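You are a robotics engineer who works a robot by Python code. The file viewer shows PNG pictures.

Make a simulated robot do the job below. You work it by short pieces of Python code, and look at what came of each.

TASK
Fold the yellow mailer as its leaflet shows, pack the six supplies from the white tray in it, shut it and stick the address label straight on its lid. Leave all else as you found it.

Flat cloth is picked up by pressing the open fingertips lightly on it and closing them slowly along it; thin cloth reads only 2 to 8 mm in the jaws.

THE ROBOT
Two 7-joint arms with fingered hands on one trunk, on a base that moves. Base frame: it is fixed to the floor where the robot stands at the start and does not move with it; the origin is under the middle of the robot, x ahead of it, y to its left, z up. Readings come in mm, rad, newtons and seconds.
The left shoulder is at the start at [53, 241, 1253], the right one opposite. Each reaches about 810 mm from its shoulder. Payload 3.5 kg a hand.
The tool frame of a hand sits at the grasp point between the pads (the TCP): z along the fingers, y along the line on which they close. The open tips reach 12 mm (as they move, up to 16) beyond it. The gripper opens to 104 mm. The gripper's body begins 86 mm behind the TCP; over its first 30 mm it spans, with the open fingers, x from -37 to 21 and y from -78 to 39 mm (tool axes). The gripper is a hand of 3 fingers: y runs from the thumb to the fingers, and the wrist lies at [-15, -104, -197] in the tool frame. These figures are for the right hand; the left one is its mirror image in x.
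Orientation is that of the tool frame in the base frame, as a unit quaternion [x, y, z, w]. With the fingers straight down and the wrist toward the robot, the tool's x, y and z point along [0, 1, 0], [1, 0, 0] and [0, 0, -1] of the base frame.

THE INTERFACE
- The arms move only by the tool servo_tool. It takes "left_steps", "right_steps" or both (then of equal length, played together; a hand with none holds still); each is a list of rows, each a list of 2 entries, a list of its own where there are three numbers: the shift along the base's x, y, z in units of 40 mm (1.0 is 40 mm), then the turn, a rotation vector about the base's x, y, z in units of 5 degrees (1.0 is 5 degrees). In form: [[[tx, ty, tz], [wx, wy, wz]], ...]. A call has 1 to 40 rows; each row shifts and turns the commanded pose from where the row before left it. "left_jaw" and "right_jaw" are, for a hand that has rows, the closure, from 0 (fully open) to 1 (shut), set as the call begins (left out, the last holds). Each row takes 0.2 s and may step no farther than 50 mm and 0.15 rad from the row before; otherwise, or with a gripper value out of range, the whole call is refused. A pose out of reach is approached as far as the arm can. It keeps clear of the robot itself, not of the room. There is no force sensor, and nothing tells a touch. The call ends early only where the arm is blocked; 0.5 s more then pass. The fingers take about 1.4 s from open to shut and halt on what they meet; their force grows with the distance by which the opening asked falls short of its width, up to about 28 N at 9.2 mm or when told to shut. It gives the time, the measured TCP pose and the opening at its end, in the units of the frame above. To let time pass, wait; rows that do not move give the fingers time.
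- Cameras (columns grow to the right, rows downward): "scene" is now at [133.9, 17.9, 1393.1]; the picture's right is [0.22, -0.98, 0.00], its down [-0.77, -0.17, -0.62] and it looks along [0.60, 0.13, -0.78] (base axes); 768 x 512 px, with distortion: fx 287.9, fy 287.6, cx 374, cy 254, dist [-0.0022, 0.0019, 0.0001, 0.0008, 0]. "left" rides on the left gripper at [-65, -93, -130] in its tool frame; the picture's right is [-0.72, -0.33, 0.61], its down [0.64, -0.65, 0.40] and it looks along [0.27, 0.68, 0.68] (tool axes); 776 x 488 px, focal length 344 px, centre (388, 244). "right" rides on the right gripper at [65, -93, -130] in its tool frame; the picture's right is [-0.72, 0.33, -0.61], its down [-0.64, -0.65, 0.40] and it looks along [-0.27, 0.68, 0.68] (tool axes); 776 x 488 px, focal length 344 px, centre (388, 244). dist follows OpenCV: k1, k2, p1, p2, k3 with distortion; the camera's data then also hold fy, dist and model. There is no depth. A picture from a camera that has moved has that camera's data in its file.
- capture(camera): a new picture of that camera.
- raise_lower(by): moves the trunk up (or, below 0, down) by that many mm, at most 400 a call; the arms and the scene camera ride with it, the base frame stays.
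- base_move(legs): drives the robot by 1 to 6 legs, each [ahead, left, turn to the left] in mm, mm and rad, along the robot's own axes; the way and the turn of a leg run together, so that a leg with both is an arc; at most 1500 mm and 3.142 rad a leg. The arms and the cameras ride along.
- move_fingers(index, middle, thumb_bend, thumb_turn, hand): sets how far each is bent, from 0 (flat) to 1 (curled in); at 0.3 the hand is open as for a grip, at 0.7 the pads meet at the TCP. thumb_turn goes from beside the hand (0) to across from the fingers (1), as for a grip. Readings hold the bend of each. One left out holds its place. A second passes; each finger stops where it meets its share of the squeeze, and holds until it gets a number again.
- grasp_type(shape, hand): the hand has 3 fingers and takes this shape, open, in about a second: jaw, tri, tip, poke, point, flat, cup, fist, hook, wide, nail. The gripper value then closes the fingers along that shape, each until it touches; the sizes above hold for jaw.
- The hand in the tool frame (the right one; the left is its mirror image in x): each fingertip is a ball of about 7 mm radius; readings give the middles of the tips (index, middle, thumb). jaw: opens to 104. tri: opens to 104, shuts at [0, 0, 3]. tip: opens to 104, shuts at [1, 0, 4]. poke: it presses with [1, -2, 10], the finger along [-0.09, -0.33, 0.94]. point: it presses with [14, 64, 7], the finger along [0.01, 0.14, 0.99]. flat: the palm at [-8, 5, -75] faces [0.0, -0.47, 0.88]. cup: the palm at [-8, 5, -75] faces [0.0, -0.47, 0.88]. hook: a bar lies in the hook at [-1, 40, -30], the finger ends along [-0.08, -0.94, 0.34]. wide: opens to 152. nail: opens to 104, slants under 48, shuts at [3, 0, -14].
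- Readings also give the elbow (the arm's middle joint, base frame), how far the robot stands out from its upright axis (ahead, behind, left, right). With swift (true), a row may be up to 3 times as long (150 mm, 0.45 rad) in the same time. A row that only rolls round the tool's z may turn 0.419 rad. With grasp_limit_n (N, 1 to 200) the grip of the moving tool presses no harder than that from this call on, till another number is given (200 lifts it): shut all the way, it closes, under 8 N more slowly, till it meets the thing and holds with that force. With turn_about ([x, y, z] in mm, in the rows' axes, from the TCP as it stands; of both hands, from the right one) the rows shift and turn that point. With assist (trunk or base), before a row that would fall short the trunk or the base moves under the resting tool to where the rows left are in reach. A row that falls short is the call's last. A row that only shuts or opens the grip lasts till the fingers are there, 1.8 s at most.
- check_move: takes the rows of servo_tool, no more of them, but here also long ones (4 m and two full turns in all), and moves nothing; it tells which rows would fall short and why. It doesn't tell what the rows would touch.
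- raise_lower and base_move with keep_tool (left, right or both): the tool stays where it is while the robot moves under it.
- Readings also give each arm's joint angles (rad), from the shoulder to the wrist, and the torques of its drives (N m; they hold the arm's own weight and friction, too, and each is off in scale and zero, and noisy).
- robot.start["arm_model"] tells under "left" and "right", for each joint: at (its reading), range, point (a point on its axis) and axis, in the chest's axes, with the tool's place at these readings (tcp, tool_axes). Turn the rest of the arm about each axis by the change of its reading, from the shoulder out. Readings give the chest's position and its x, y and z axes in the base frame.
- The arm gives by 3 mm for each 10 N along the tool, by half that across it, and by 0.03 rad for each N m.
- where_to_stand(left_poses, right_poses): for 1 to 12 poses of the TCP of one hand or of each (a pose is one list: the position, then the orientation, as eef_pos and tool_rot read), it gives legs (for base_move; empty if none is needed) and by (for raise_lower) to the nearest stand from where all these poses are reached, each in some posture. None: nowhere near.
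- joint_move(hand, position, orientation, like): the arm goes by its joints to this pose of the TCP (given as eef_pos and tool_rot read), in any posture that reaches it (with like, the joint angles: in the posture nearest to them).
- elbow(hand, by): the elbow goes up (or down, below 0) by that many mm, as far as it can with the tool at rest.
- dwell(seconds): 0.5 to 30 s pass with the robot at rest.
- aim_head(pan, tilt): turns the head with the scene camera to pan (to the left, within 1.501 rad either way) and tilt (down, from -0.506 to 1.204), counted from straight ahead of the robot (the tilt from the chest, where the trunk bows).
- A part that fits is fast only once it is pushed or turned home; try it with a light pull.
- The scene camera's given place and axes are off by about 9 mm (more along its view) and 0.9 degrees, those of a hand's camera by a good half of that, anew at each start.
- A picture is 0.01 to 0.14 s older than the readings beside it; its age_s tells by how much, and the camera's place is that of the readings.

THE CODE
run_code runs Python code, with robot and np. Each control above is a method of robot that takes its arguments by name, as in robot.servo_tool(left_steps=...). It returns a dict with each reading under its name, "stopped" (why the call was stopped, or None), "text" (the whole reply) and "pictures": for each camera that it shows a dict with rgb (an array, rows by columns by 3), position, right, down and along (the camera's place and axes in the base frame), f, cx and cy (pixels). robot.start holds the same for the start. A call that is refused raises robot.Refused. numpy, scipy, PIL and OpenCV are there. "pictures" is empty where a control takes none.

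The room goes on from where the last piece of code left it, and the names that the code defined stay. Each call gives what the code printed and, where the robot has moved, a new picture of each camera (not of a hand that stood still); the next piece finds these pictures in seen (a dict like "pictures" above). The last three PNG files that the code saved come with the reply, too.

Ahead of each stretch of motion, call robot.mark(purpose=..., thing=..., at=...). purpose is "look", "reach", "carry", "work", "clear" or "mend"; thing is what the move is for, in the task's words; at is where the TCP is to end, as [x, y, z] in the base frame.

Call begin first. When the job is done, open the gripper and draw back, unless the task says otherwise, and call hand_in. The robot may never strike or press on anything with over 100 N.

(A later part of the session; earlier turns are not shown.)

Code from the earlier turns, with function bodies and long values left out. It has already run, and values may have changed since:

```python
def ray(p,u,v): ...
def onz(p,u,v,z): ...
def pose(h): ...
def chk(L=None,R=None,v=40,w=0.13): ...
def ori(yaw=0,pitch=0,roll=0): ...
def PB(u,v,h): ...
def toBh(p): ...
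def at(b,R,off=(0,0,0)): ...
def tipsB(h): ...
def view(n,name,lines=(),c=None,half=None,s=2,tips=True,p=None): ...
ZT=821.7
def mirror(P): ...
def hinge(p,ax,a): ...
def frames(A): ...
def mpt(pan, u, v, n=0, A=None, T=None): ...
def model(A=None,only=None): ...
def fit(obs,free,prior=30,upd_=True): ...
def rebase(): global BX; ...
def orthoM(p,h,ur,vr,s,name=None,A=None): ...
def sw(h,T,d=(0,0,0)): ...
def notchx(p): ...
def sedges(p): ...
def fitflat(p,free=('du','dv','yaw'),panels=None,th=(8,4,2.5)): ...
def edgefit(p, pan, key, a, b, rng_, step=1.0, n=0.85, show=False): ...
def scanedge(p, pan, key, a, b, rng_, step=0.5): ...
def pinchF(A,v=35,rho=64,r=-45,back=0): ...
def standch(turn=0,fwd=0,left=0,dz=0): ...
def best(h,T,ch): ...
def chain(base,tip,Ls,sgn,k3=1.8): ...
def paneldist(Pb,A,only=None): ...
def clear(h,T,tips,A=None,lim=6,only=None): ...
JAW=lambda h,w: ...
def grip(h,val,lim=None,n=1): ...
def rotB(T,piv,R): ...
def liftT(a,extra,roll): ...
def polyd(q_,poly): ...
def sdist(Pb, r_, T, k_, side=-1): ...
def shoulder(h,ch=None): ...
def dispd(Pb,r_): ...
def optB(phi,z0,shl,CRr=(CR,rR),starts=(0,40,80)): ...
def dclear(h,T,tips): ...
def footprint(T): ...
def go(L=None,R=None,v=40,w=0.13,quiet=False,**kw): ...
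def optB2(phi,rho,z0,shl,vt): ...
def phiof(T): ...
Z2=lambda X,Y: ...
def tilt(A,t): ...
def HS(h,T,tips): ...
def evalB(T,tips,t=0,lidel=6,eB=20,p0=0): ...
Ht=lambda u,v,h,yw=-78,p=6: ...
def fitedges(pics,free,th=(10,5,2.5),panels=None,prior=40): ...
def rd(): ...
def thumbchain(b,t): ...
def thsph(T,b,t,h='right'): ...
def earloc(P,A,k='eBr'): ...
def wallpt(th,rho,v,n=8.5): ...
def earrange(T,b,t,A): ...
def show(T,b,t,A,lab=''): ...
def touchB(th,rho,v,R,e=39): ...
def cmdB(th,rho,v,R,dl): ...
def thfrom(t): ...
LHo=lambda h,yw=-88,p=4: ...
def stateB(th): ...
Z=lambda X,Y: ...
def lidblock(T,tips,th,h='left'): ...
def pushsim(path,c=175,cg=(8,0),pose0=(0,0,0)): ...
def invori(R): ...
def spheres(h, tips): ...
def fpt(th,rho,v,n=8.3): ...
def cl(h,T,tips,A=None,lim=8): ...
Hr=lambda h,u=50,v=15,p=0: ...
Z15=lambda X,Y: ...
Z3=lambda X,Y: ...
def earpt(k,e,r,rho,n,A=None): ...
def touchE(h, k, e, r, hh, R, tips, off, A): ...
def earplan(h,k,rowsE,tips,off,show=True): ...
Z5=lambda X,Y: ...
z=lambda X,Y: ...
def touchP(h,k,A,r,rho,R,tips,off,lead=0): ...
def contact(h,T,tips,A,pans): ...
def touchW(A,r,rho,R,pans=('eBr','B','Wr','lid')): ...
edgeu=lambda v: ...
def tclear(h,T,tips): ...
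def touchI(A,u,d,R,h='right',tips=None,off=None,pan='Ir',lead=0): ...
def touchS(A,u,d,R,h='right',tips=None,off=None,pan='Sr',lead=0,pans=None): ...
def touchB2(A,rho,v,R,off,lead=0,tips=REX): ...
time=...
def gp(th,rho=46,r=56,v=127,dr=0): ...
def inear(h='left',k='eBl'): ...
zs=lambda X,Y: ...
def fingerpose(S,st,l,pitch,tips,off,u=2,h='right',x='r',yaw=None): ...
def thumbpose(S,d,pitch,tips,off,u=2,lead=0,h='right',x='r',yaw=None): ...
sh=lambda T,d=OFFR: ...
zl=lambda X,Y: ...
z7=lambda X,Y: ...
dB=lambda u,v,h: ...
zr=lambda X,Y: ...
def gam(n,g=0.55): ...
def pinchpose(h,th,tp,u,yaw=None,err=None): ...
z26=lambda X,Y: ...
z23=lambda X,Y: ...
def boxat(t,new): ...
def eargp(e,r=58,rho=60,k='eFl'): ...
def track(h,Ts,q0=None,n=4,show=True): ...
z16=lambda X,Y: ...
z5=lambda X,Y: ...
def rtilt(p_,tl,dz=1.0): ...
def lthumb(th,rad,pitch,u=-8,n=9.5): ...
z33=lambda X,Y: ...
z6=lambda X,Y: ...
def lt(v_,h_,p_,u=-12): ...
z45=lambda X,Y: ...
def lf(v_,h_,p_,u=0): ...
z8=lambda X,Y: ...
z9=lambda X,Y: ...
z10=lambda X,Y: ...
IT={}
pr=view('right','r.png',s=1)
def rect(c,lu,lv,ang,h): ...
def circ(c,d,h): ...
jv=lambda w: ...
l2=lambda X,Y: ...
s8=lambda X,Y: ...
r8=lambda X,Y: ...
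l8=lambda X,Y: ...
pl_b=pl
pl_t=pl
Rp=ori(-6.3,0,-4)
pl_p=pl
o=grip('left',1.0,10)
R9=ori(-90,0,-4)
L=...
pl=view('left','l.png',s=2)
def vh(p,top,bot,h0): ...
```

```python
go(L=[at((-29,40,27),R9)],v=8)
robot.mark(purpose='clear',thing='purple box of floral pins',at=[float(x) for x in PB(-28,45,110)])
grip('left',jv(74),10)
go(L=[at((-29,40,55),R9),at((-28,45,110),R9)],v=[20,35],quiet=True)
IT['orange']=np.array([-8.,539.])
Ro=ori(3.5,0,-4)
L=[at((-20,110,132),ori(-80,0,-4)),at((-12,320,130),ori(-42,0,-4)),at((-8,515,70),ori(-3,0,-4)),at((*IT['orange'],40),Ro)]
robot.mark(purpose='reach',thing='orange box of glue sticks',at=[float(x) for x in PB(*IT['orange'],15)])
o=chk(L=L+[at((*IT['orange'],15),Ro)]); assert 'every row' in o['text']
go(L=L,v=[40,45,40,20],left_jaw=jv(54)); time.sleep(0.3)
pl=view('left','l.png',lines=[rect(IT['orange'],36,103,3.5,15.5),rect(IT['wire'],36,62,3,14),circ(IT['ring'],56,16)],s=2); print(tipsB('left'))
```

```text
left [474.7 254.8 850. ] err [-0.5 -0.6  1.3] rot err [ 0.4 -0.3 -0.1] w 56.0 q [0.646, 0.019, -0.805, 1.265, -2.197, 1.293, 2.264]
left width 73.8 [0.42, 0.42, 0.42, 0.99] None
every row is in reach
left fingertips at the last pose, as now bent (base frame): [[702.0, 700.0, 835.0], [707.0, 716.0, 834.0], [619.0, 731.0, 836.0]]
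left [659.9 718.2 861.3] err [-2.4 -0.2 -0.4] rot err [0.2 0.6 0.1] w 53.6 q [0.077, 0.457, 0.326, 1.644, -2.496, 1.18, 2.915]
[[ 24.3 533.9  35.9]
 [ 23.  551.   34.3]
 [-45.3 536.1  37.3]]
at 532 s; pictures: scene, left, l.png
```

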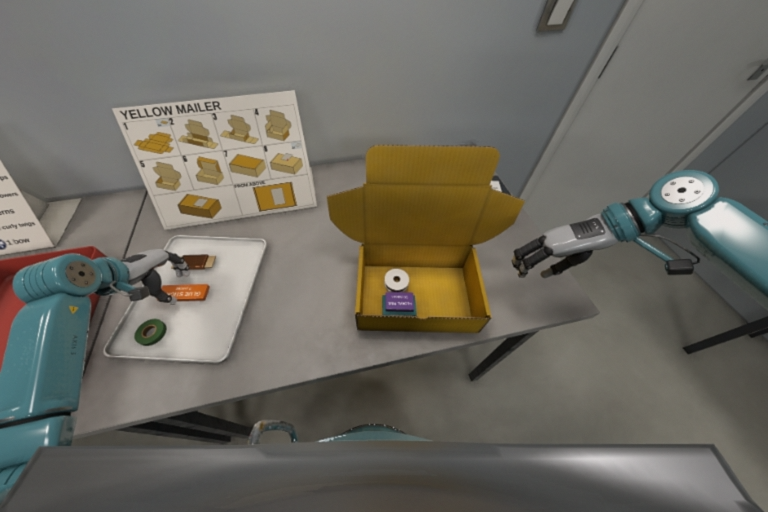

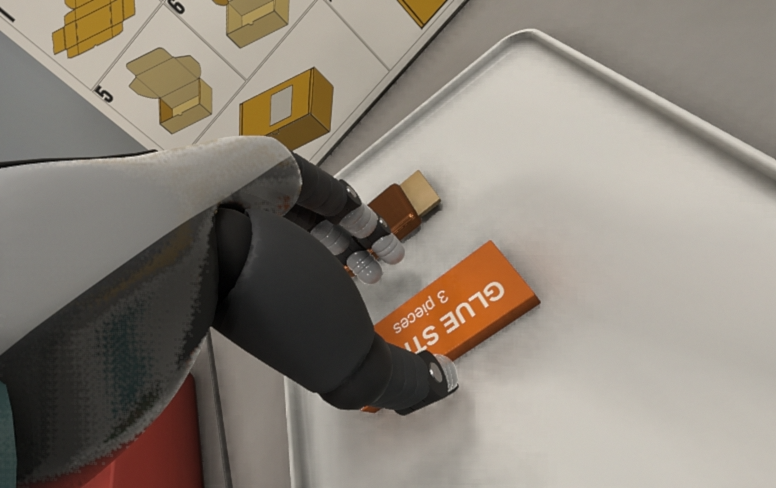

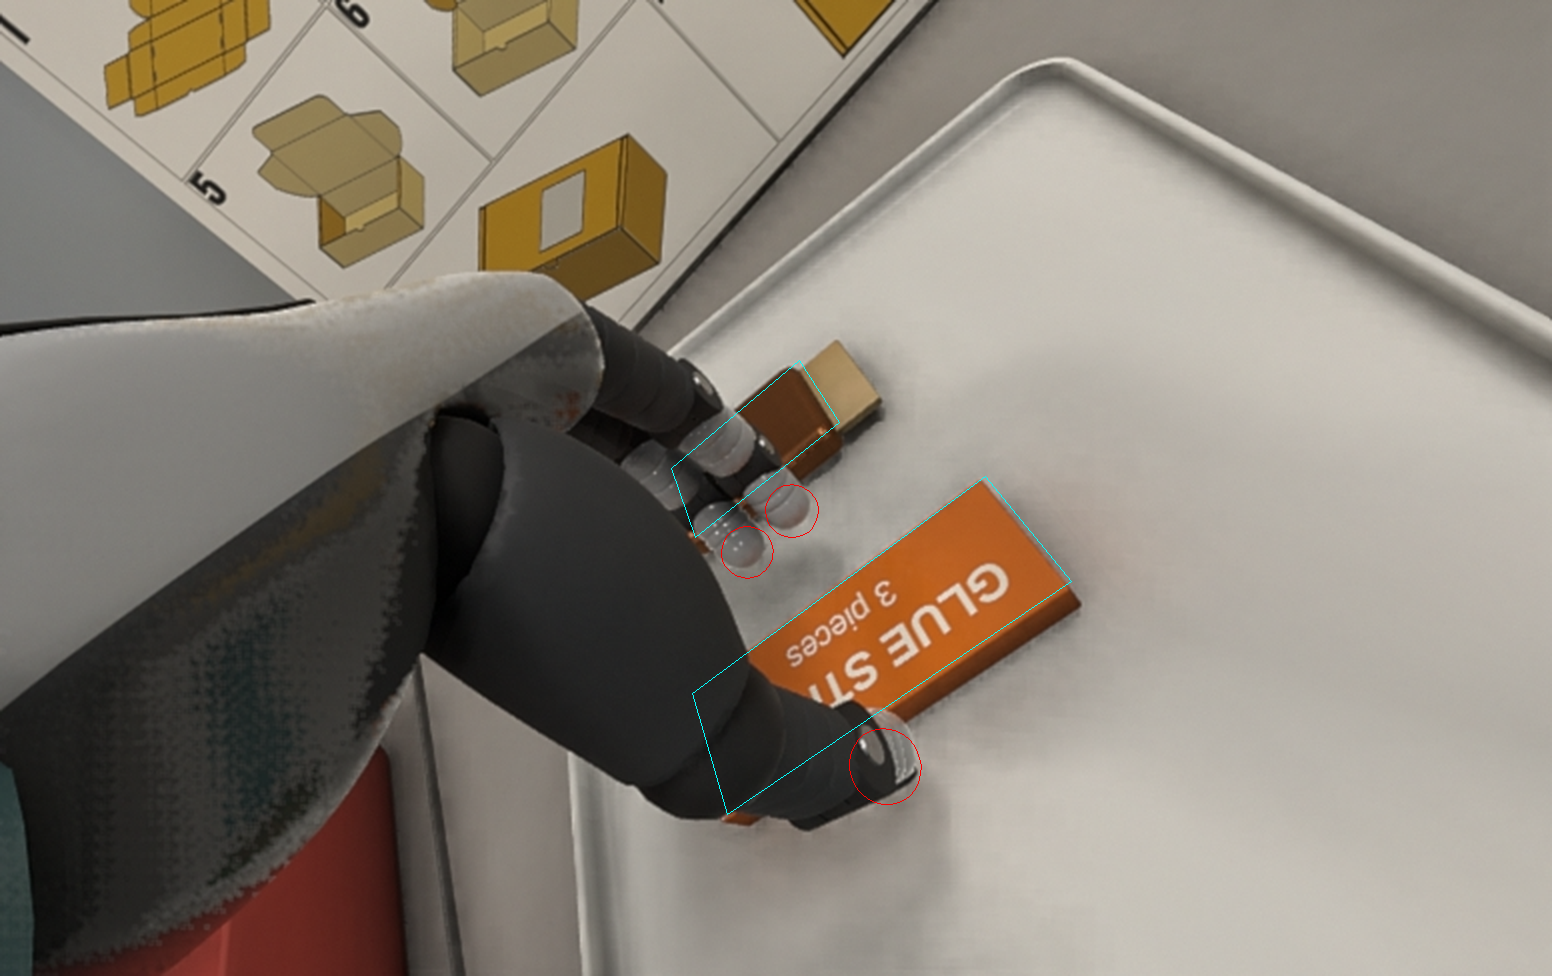

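```python
pl_o=pl
go(L=[at((-6.5,539,15.5),Ro)],v=10); print(tipsB('left'))
o=grip('left',1.0,10)
assert 28<o['left_width']<41
robot.mark(purpose='carry',thing='orange box of glue sticks',at=[float(x) for x in PB(2,-47,15)])
L=[at((-7,536,40),Ro),at((-8,490,95),ori(-8,0,-4)),at((-10,280,135),ori(-52,0,-4)),at((-5,90,140),ori(-85,0,-4)),at((0,-30,125),R9),at((2,-47,85),R9),at((2,-47,30),R9),at((2,-47,15),R9)]
o=chk(L=L); print(cl('left',L[-1],JAW('left',50),lim=20),cl('left',L[3],JAW('left',50),lim=20),cl('left',L[4],JAW('left',50),lim=20))
if 'every row' in o['text']:
    go(L=L,v=[14,30,40,40,35,25,22,8]); time.sleep(0.3); print(tipsB('left'))
```

```text
left [662.7 719.2 836.6] err [-1.1  1.3 -0.6] rot err [0.5 0.4 0.1] w 53.6 q [0.084, 0.436, 0.309, 1.569, -2.503, 1.112, 2.875]
[[ 26.6 535.8  11.3]
 [ 25.3 552.9   9.8]
 [-43.  538.   12.5]]
left width 33.7 [0.58, 0.58, 0.57, 1.0] None
every row is in reach
left fingertips at the last pose, as now bent (base frame): [[461.0, 143.0, 835.0], [477.0, 137.0, 834.0], [483.0, 187.0, 836.0]]
{'floor': ('mid3', 0.2), 'eBr': ('mid1', 15.9), 'Sr': ('mid1', 18.9), 'Ir': ('mid1', 11.9)} {} {}
left [475.2 163.  836.6] err [-0.  -0.  -0.1] rot err [ 0.2 -0.3  0.1] w 32.8 q [1.018, -0.218, -1.353, 0.649, -1.642, 0.899, 2.18]
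[[ -4.  -69.5  11.4]
 [ 12.6 -68.4   9.7]
 [  1.  -20.9  12.5]]
at 540 s; pictures: scene, left
```

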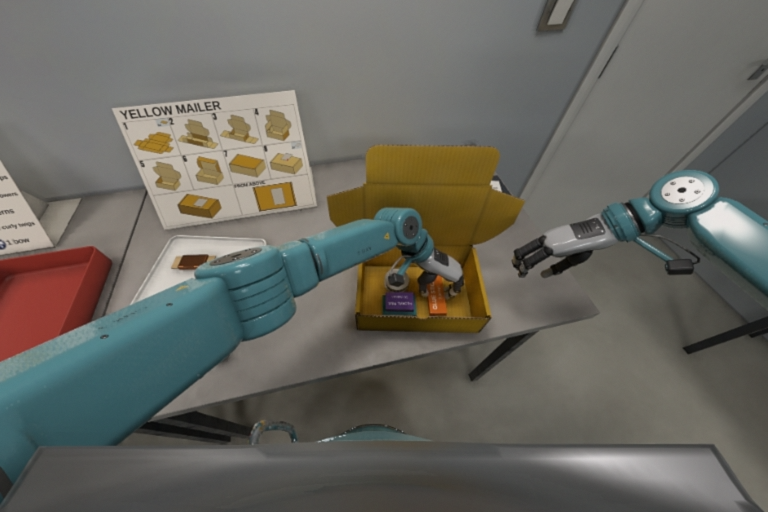

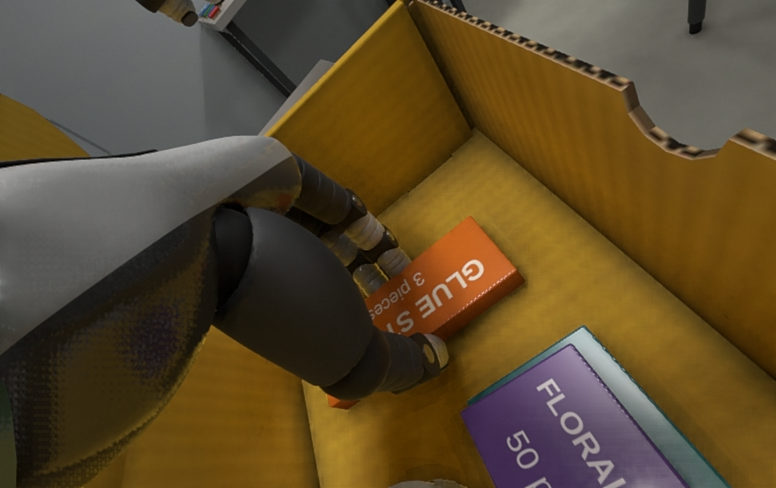

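```python
cs=np.array([toBh(onz(p,*l2(*X),ZT+9))[:2] for p,X in [(pl_o,(836,341)),(pl_o,(882,399)),(pl_p,(421,801)),(pl_p,(431,892))]]); print(cs.round(1),cs.mean(0))
d=(cs[2]+cs[3]-cs[0]-cs[1])/2; print(np.degrees(np.arctan2(-d[0],d[1])))
robot.mark(purpose='clear',thing='orange box of glue sticks',at=[float(x) for x in PB(0,-40,110)])
grip('left',jv(50),10)
go(L=[at((2,-47,45),R9),at((0,-40,110),R9)],v=[20,35],quiet=True)
IT['wire']=np.array([78.5,549.])
Rw=ori(3,0,-2)
L=[at((-5,60,135),ori(-85,0,-4)),at((25,320,130),ori(-42,0,-3)),at((72,525,70),ori(-3,0,-2)),at((*IT['wire'],38),Rw)]
robot.mark(purpose='reach',thing='card of florist wire',at=[float(x) for x in PB(*IT['wire'],15)])
o=chk(L=L+[at((*IT['wire'],15),Rw)]); assert 'every row' in o['text']
go(L=L,v=[40,45,40,20],left_jaw=jv(54)); time.sleep(0.3)
pl=view('left','l.png',lines=[rect(IT['wire'],36,62,3,14),rect(IT['wire'],34,99,3,9)],s=2); print(tipsB('left'))
```

```text
[[100.3 503.7]
 [ 63.9 500.9]
 [ 97.7 604.3]
 [ 60.9 601.8]] [ 80.73 552.68]
1.5821530145066898
left width 48.4 [0.51, 0.51, 0.51, 1.0] None
every row is in reach
left fingertips at the last pose, as now bent (base frame): [[775.0, 684.0, 834.0], [780.0, 700.0, 834.0], [714.0, 708.0, 836.0]]
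left [748.  696.4 860.8] err [ 0.8 -2.4  1.1] rot err [0.5 0.2 0. ] w 52.7 q [0.4, 0.607, -0.038, 1.279, -2.45, 1.004, 3.011]
[[114.5 542.   35.5]
 [113.4 560.3  34.9]
 [ 44.9 545.9  36.4]]
at 547 s; pictures: scene, left, l.png
```

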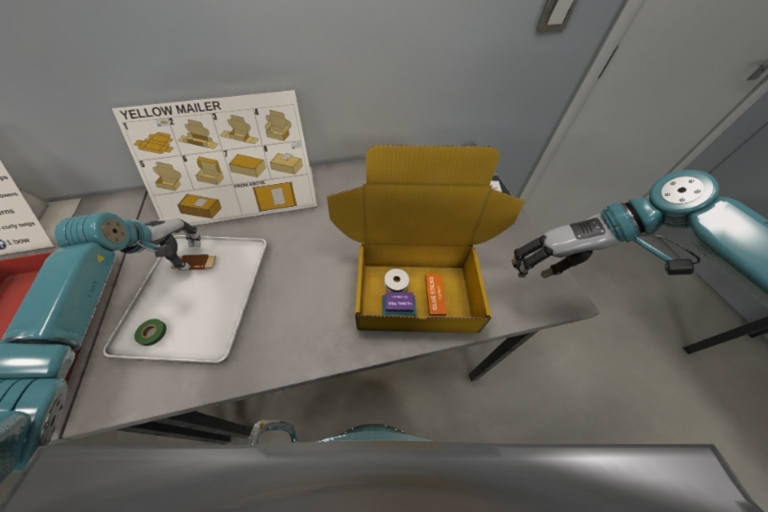

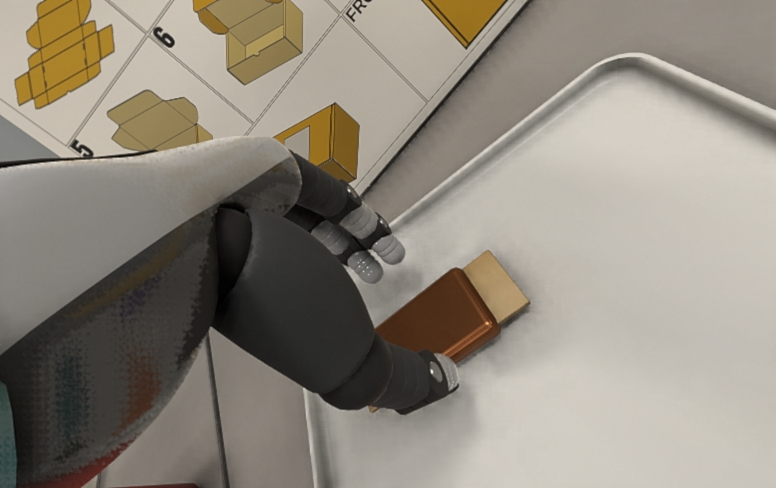

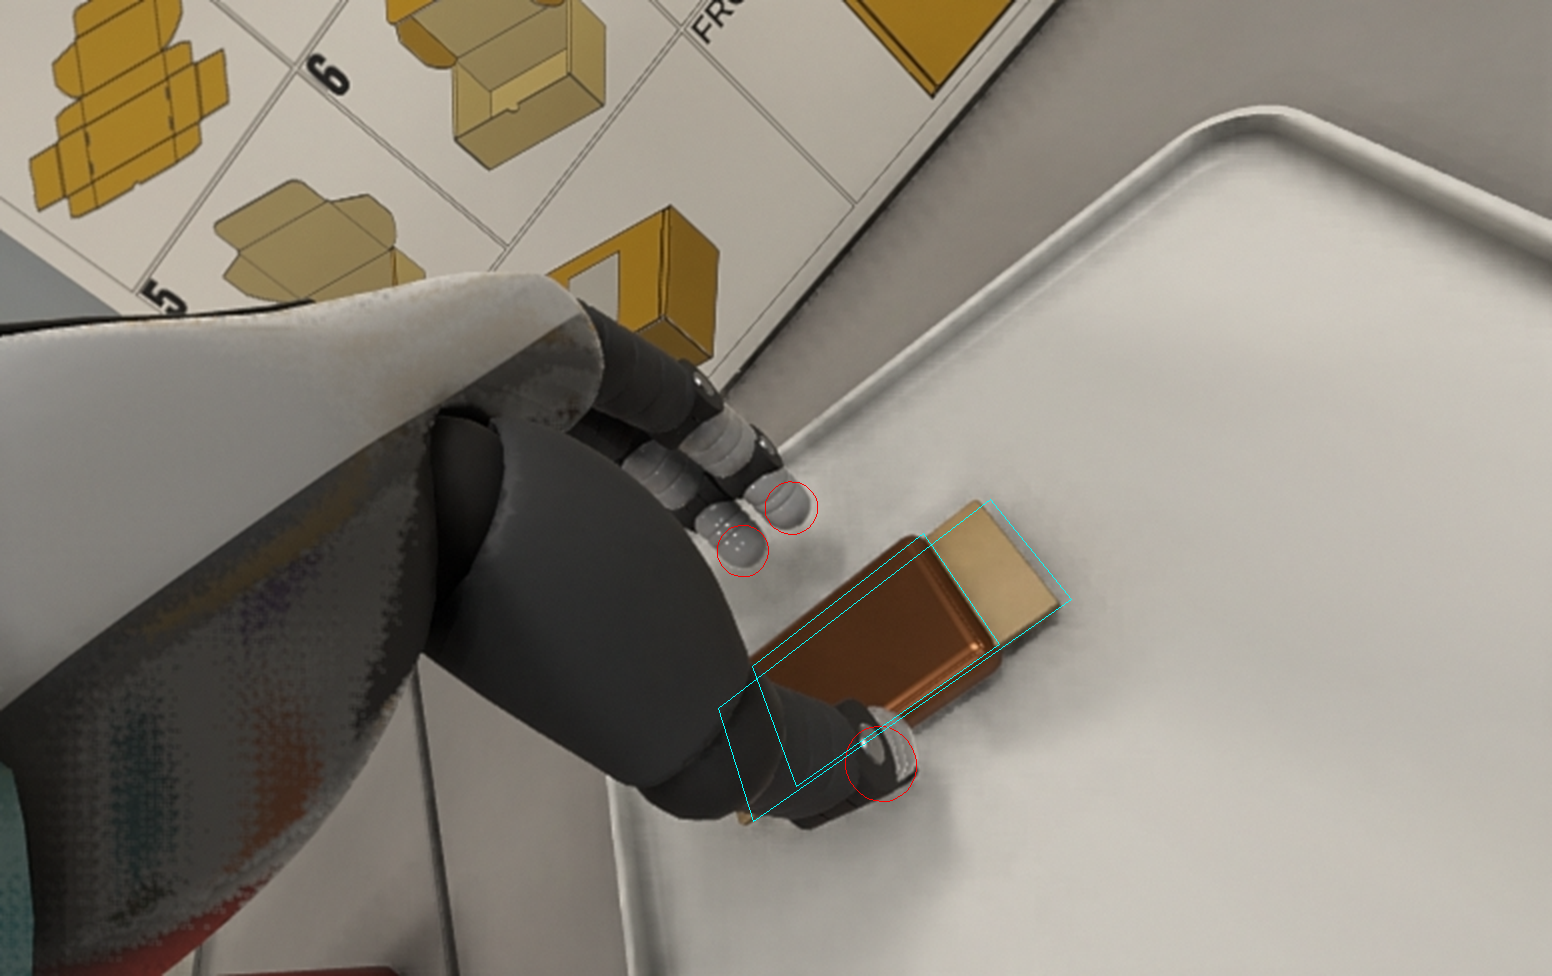

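```python
go(L=[at((79,553,13.8),ori(2,0,-2))],v=10); print(tipsB('left')); hp=toBh(pose('left')[0])[2]
o=grip('left',1.0,10)
assert 28<o['left_width']<45
R9=ori(-90,0,-2)
robot.mark(purpose='carry',thing='card of florist wire',at=[float(x) for x in PB(2,-46,27)])
L=[at((78,550,40),Rw),at((65,495,95),ori(-8,0,-2)),at((15,280,135),ori(-52,0,-2)),at((-5,90,140),ori(-85,0,-2)),at((0,-30,125),R9),at((2,-46,85),R9),at((2,-46,42),R9)]
o=chk(L=L); print(hp,cl('left',L[-1],JAW('left',54),lim=20),cl('left',L[2],JAW('left',50),lim=20),cl('left',L[4],JAW('left',50),lim=20))
if 'every row' in o['text']:
    go(L=L,v=[14,30,40,40,35,25,20]); time.sleep(0.3); print(tipsB('left')); pl=view('left','l.png',s=2)
```

```text
left [748.8 701.8 836. ] err [-0.2 -0.6  0.5] rot err [ 0.5  0.2 -0.1] w 52.7 q [0.414, 0.59, -0.049, 1.173, -2.414, 0.932, 2.922]
[[113.3 546.7  10.7]
 [112.6 565.1  10.1]
 [ 43.8 551.9  11.6]]
left width 36.6 [0.56, 0.57, 0.55, 1.0] None
every row is in reach
left fingertips at the last pose, as now bent (base frame): [[460.0, 142.0, 861.0], [476.0, 136.0, 861.0], [482.0, 190.0, 862.0]]
14.299999999999955 {'eBr': ('mid1', 16.1), 'Sr': ('mid1', 18.8), 'str': ('mid1', 13.1), 'Ir': ('mid1', 11.9)} {} {}
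left [475.2 163.6 864.4] err [-0.4 -0.3  0.7] rot err [ 0.3 -0.5  0.4] w 36.4 q [1.004, -0.147, -1.286, 0.859, -1.812, 0.948, 2.339]
[[ -4.  -70.3  38.7]
 [ 12.4 -71.   38.4]
 [  0.8 -18.8  40.4]]
at 555 s; pictures: scene, left, l.png
```

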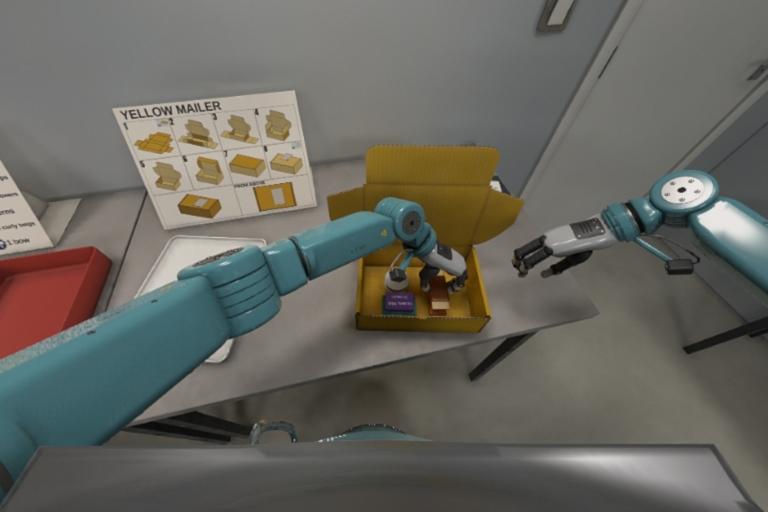

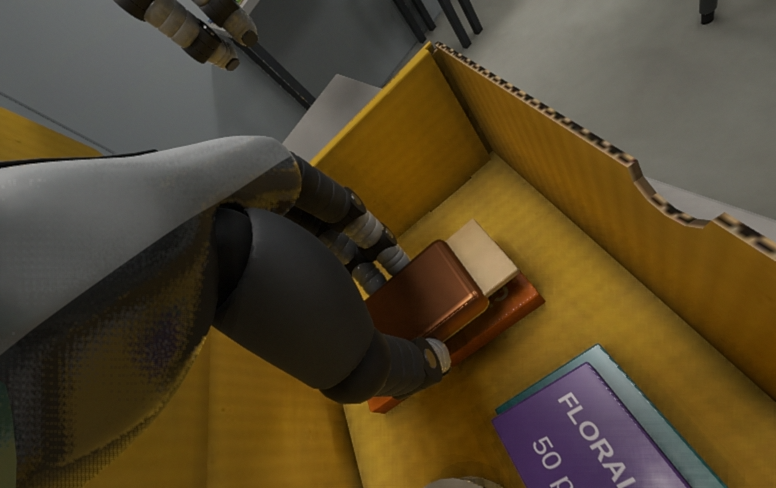

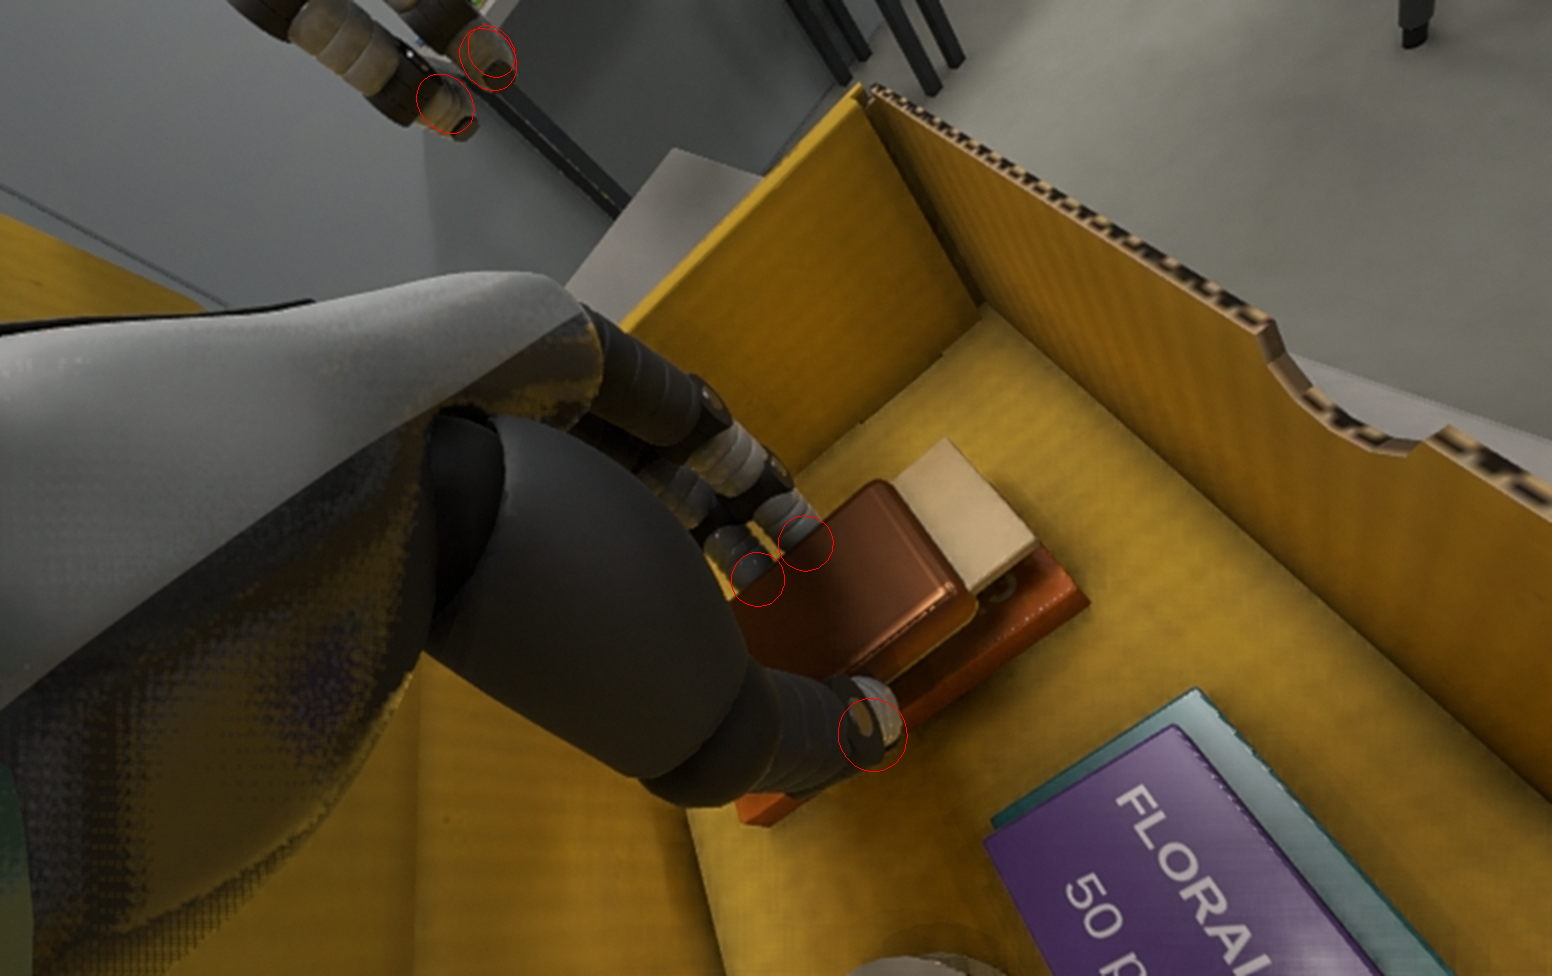

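```python
go(L=[at((2.5,-46,25.6),R9)],v=8)
robot.mark(purpose='clear',thing='card of florist wire',at=[float(x) for x in PB(0,-40,110)])
grip('left',jv(54),10)
go(L=[at((2.5,-46,55),R9),at((0,-40,110),R9)],v=[20,35],quiet=True)
IT['ring']=np.array([-105.,571.])
Rr=ori(-65,0,4)
L=[at((-10,60,135),ori(-87,0,0)),at((-55,320,130),ori(-76,0,2)),at((-100,545,72),ori(-67,0,4)),at((*IT['ring'],40),Rr)]
robot.mark(purpose='reach',thing='roll of green tape',at=[float(x) for x in PB(*IT['ring'],15)])
o=chk(L=L+[at((*IT['ring'],15),Rr)]); assert 'every row' in o['text']
go(L=L,v=[40,45,40,20],left_jaw=jv(74)); time.sleep(0.3)
pl=view('left','l.png',lines=[circ(IT['ring'],56,15)],s=2); print(tipsB('left'))
```

```text
left [475.1 161.9 848.3] err [-0.9 -1.9  1. ] rot err [ 0.2 -0.4  0.4] w 36.4 q [1.023, -0.168, -1.372, 0.784, -1.709, 0.881, 2.285]
left width 52.7 [0.49, 0.49, 0.51, 1.0] None
every row is in reach
left fingertips at the last pose, as now bent (base frame): [[578.0, 745.0, 833.0], [594.0, 747.0, 835.0], [577.0, 814.0, 835.0]]
left [580.2 779.3 863. ] err [-1.5 -1.8  1.3] rot err [ 0.4 -0.3  0.1] w 73.0 q [0.784, 1.435, -1.41, 1.422, -0.696, 0.75, 1.302]
[[ -93.2  526.5   36.1]
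 [ -76.5  534.4   38.4]
 [-124.2  609.9   38.6]]
at 563 s; pictures: scene, left, l.png
```

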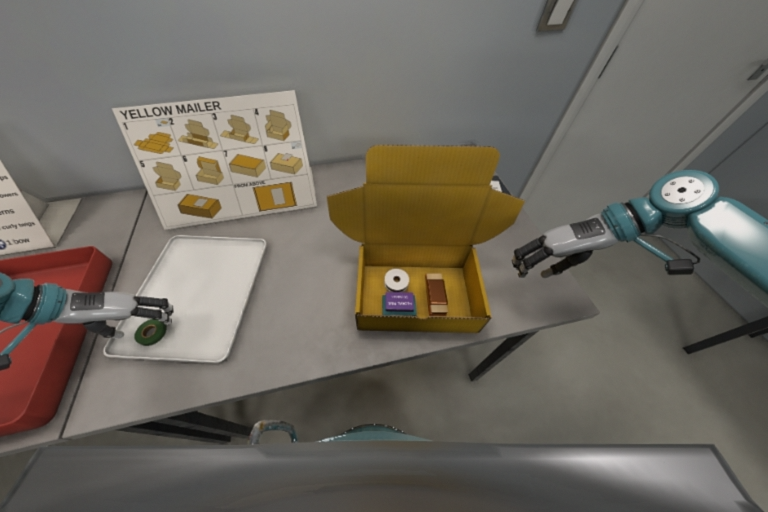

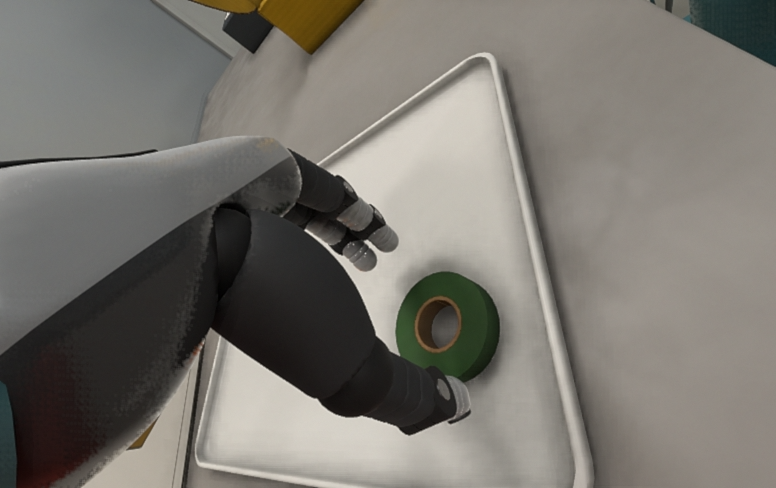

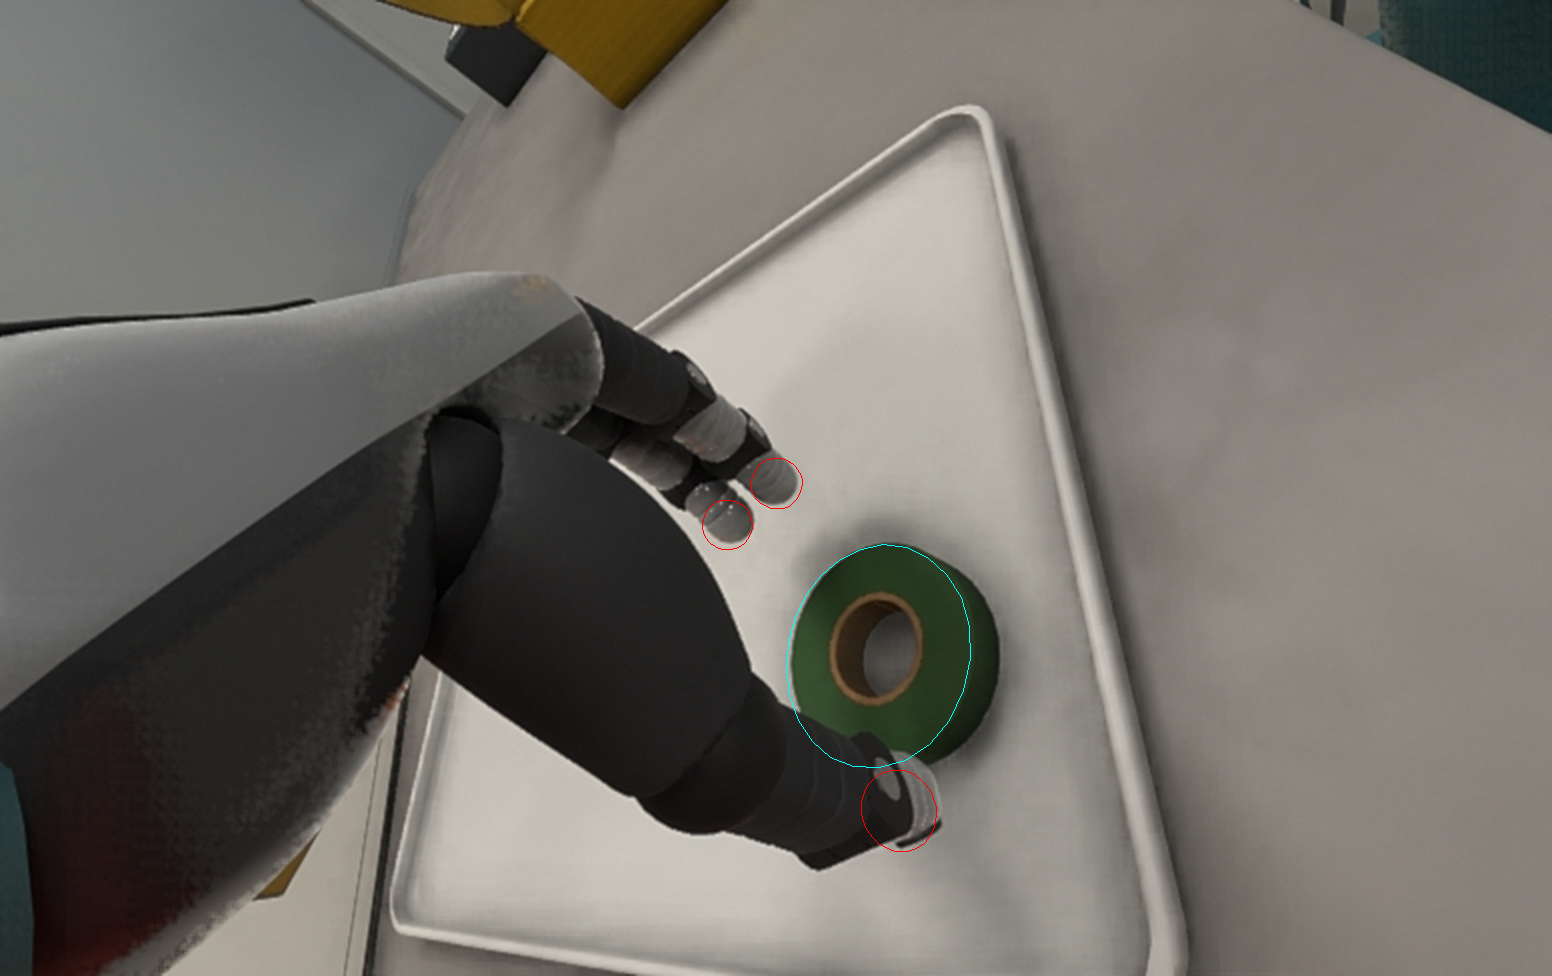

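```python
go(L=[at((-105,572.5,14.6),Rr)],v=10); print(tipsB('left')); hp=toBh(pose('left')[0])[2]
o=grip('left',1.0,10)
assert 45<o['left_width']<60
R8=ori(-80,0,4)
robot.mark(purpose='carry',thing='roll of green tape',at=[float(x) for x in PB(32,44,33)])
L=[at((-103,568,40),Rr),at((-90,510,95),ori(-67,0,4)),at((-25,270,135),ori(-74,0,4)),at((22,110,138),R8),at((30,55,120),R8),at((32,44,85),R8),at((32,44,48),R8)]
o=chk(L=L); print(hp,[cl('left',T,JAW('left',70),lim=20) for T in L[2:]])
if 'every row' in o['text']:
    go(L=L,v=[14,30,40,40,30,25,20]); time.sleep(0.3); print(tipsB('left')); pl=view('left','l.png',s=2,lines=[circ((32.5,45),57,21)])
```

```text
left [581.6 782.1 837.2] err [-0.6 -0.4  0.9] rot err [ 0.5 -0.3  0.1] w 73.0 q [0.742, 1.37, -1.412, 1.333, -0.649, 0.744, 1.225]
[[ -92.8  529.6   10.2]
 [ -76.1  537.5   12.5]
 [-123.9  613.    12.9]]
left width 48.3 [0.52, 0.53, 0.51, 1.0] None
every row is in reach
left fingertips at the last pose, as now bent (base frame): [[521.0, 208.0, 866.0], [538.0, 206.0, 867.0], [538.0, 270.0, 868.0]]
15.5 [{}, {}, {}, {}, {}]
left [533.6 236.5 870.4] err [-0.4 -2.2  0.7] rot err [ 0.1 -0.4 -0. ] w 46.9 q [1.126, 0.201, -1.546, 1.25, -1.819, 0.721, 2.667]
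[[30.7 10.8 44.1]
 [49.5 15.  45.8]
 [26.7 74.1 45.7]]
at 571 s; pictures: scene, left, l.png
```

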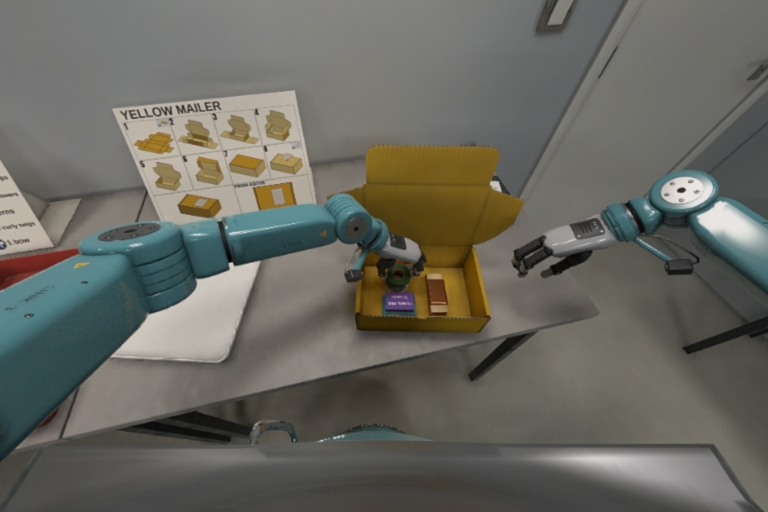

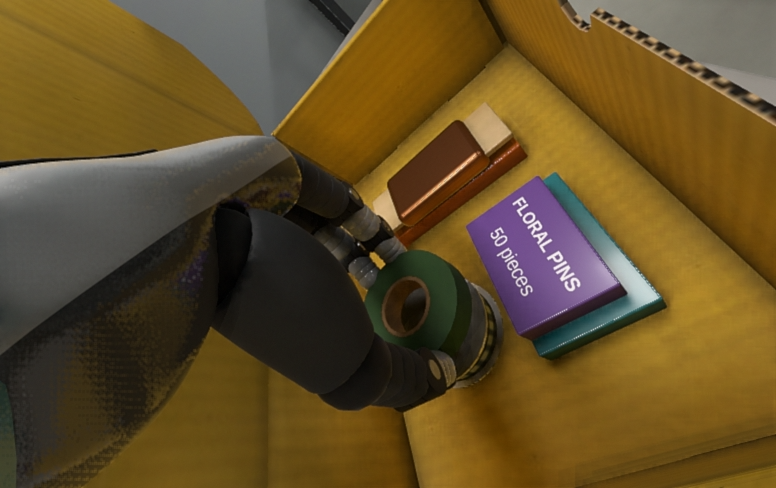

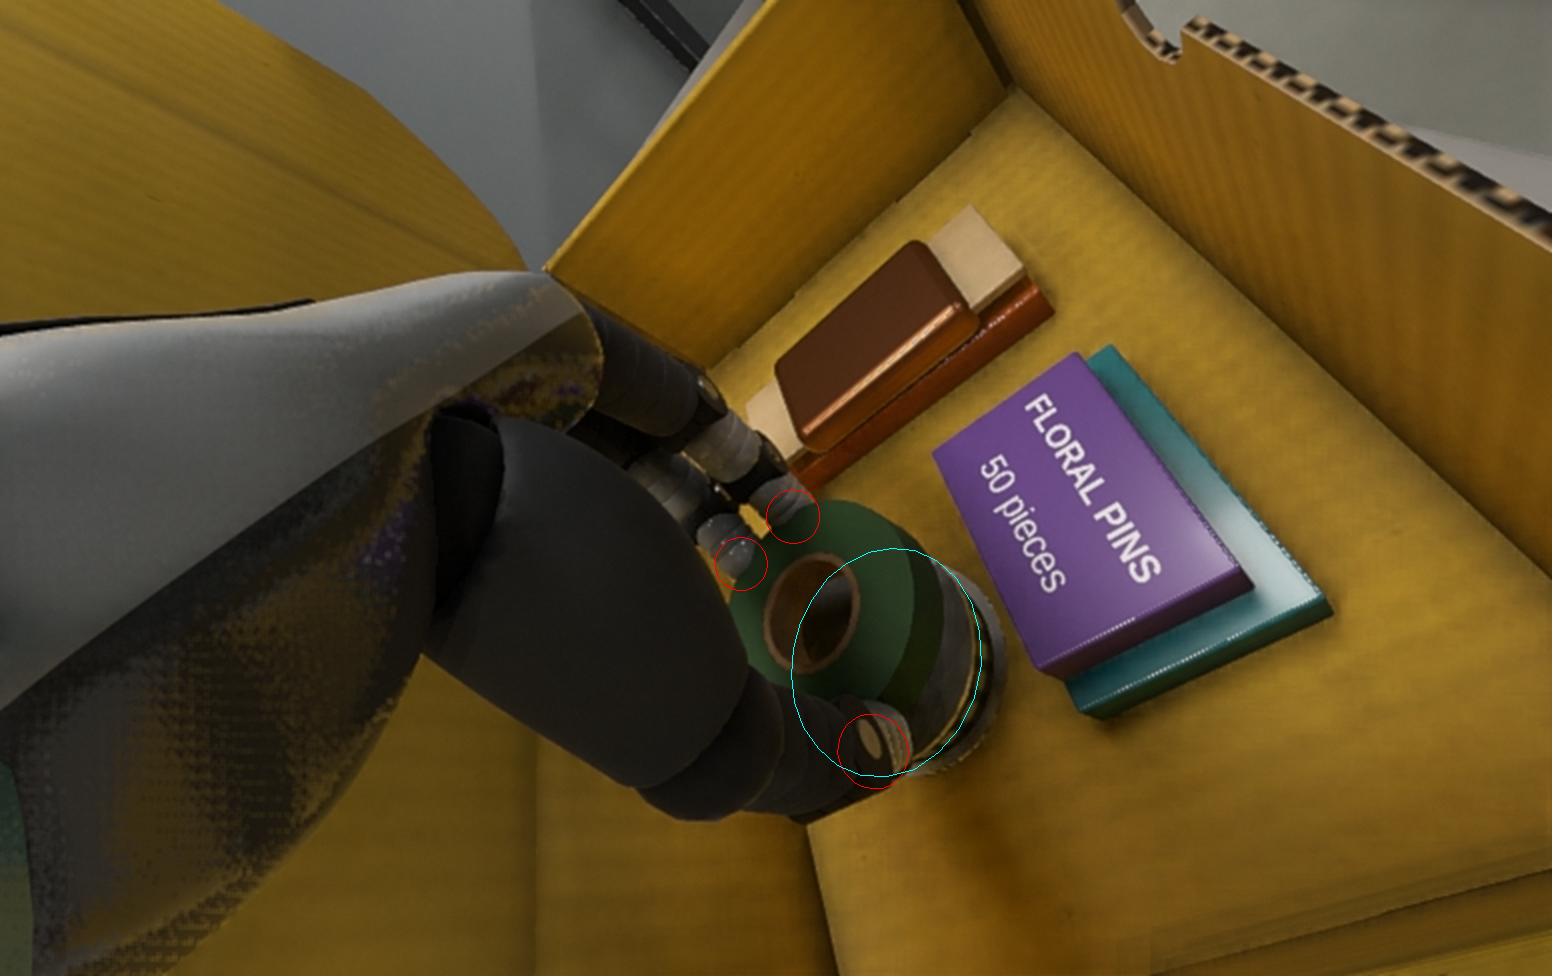

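```python
go(L=[at((33,46,32.6),R8)],v=8)
robot.mark(purpose='clear',thing='roll of green tape',at=[float(x) for x in PB(0,150,140)])
grip('left',jv(66),10)
L=[at((33,46,60),R8),at((26,54,112),R8),at((0,150,140),ori(-85,0,2))]
chk(L=L); go(L=L,v=[20,35,40]); time.sleep(0.5)
ps=view('scene','s.png',c=(425,240),half=(120,110),s=5); pr=view('right','r.png',s=2,lines=model()); pl=view('left','l.png',s=2,lines=model())
```

```text
left [533.7 239.6 855.2] err [-1.9 -0.6  0.9] rot err [ 0.1 -0.4 -0. ] w 46.5 q [1.1, 0.188, -1.546, 1.206, -1.81, 0.698, 2.625]
left width 66.0 [0.45, 0.45, 0.45, 0.99] None
every row is in reach
left fingertips at the last pose, as now bent (base frame): [[522.0, 311.0, 958.0], [538.0, 306.0, 959.0], [548.0, 387.0, 960.0]]
left [536.9 347.5 962. ] err [-2.5 -1.8  0.3] rot err [ 0.  -0.7  0.3] w 66.0 q [1.25, 0.611, -1.47, 1.724, -1.648, 0.897, 2.627]
at 575 s; pictures: scene, left, s.png, r.png, l.png
```

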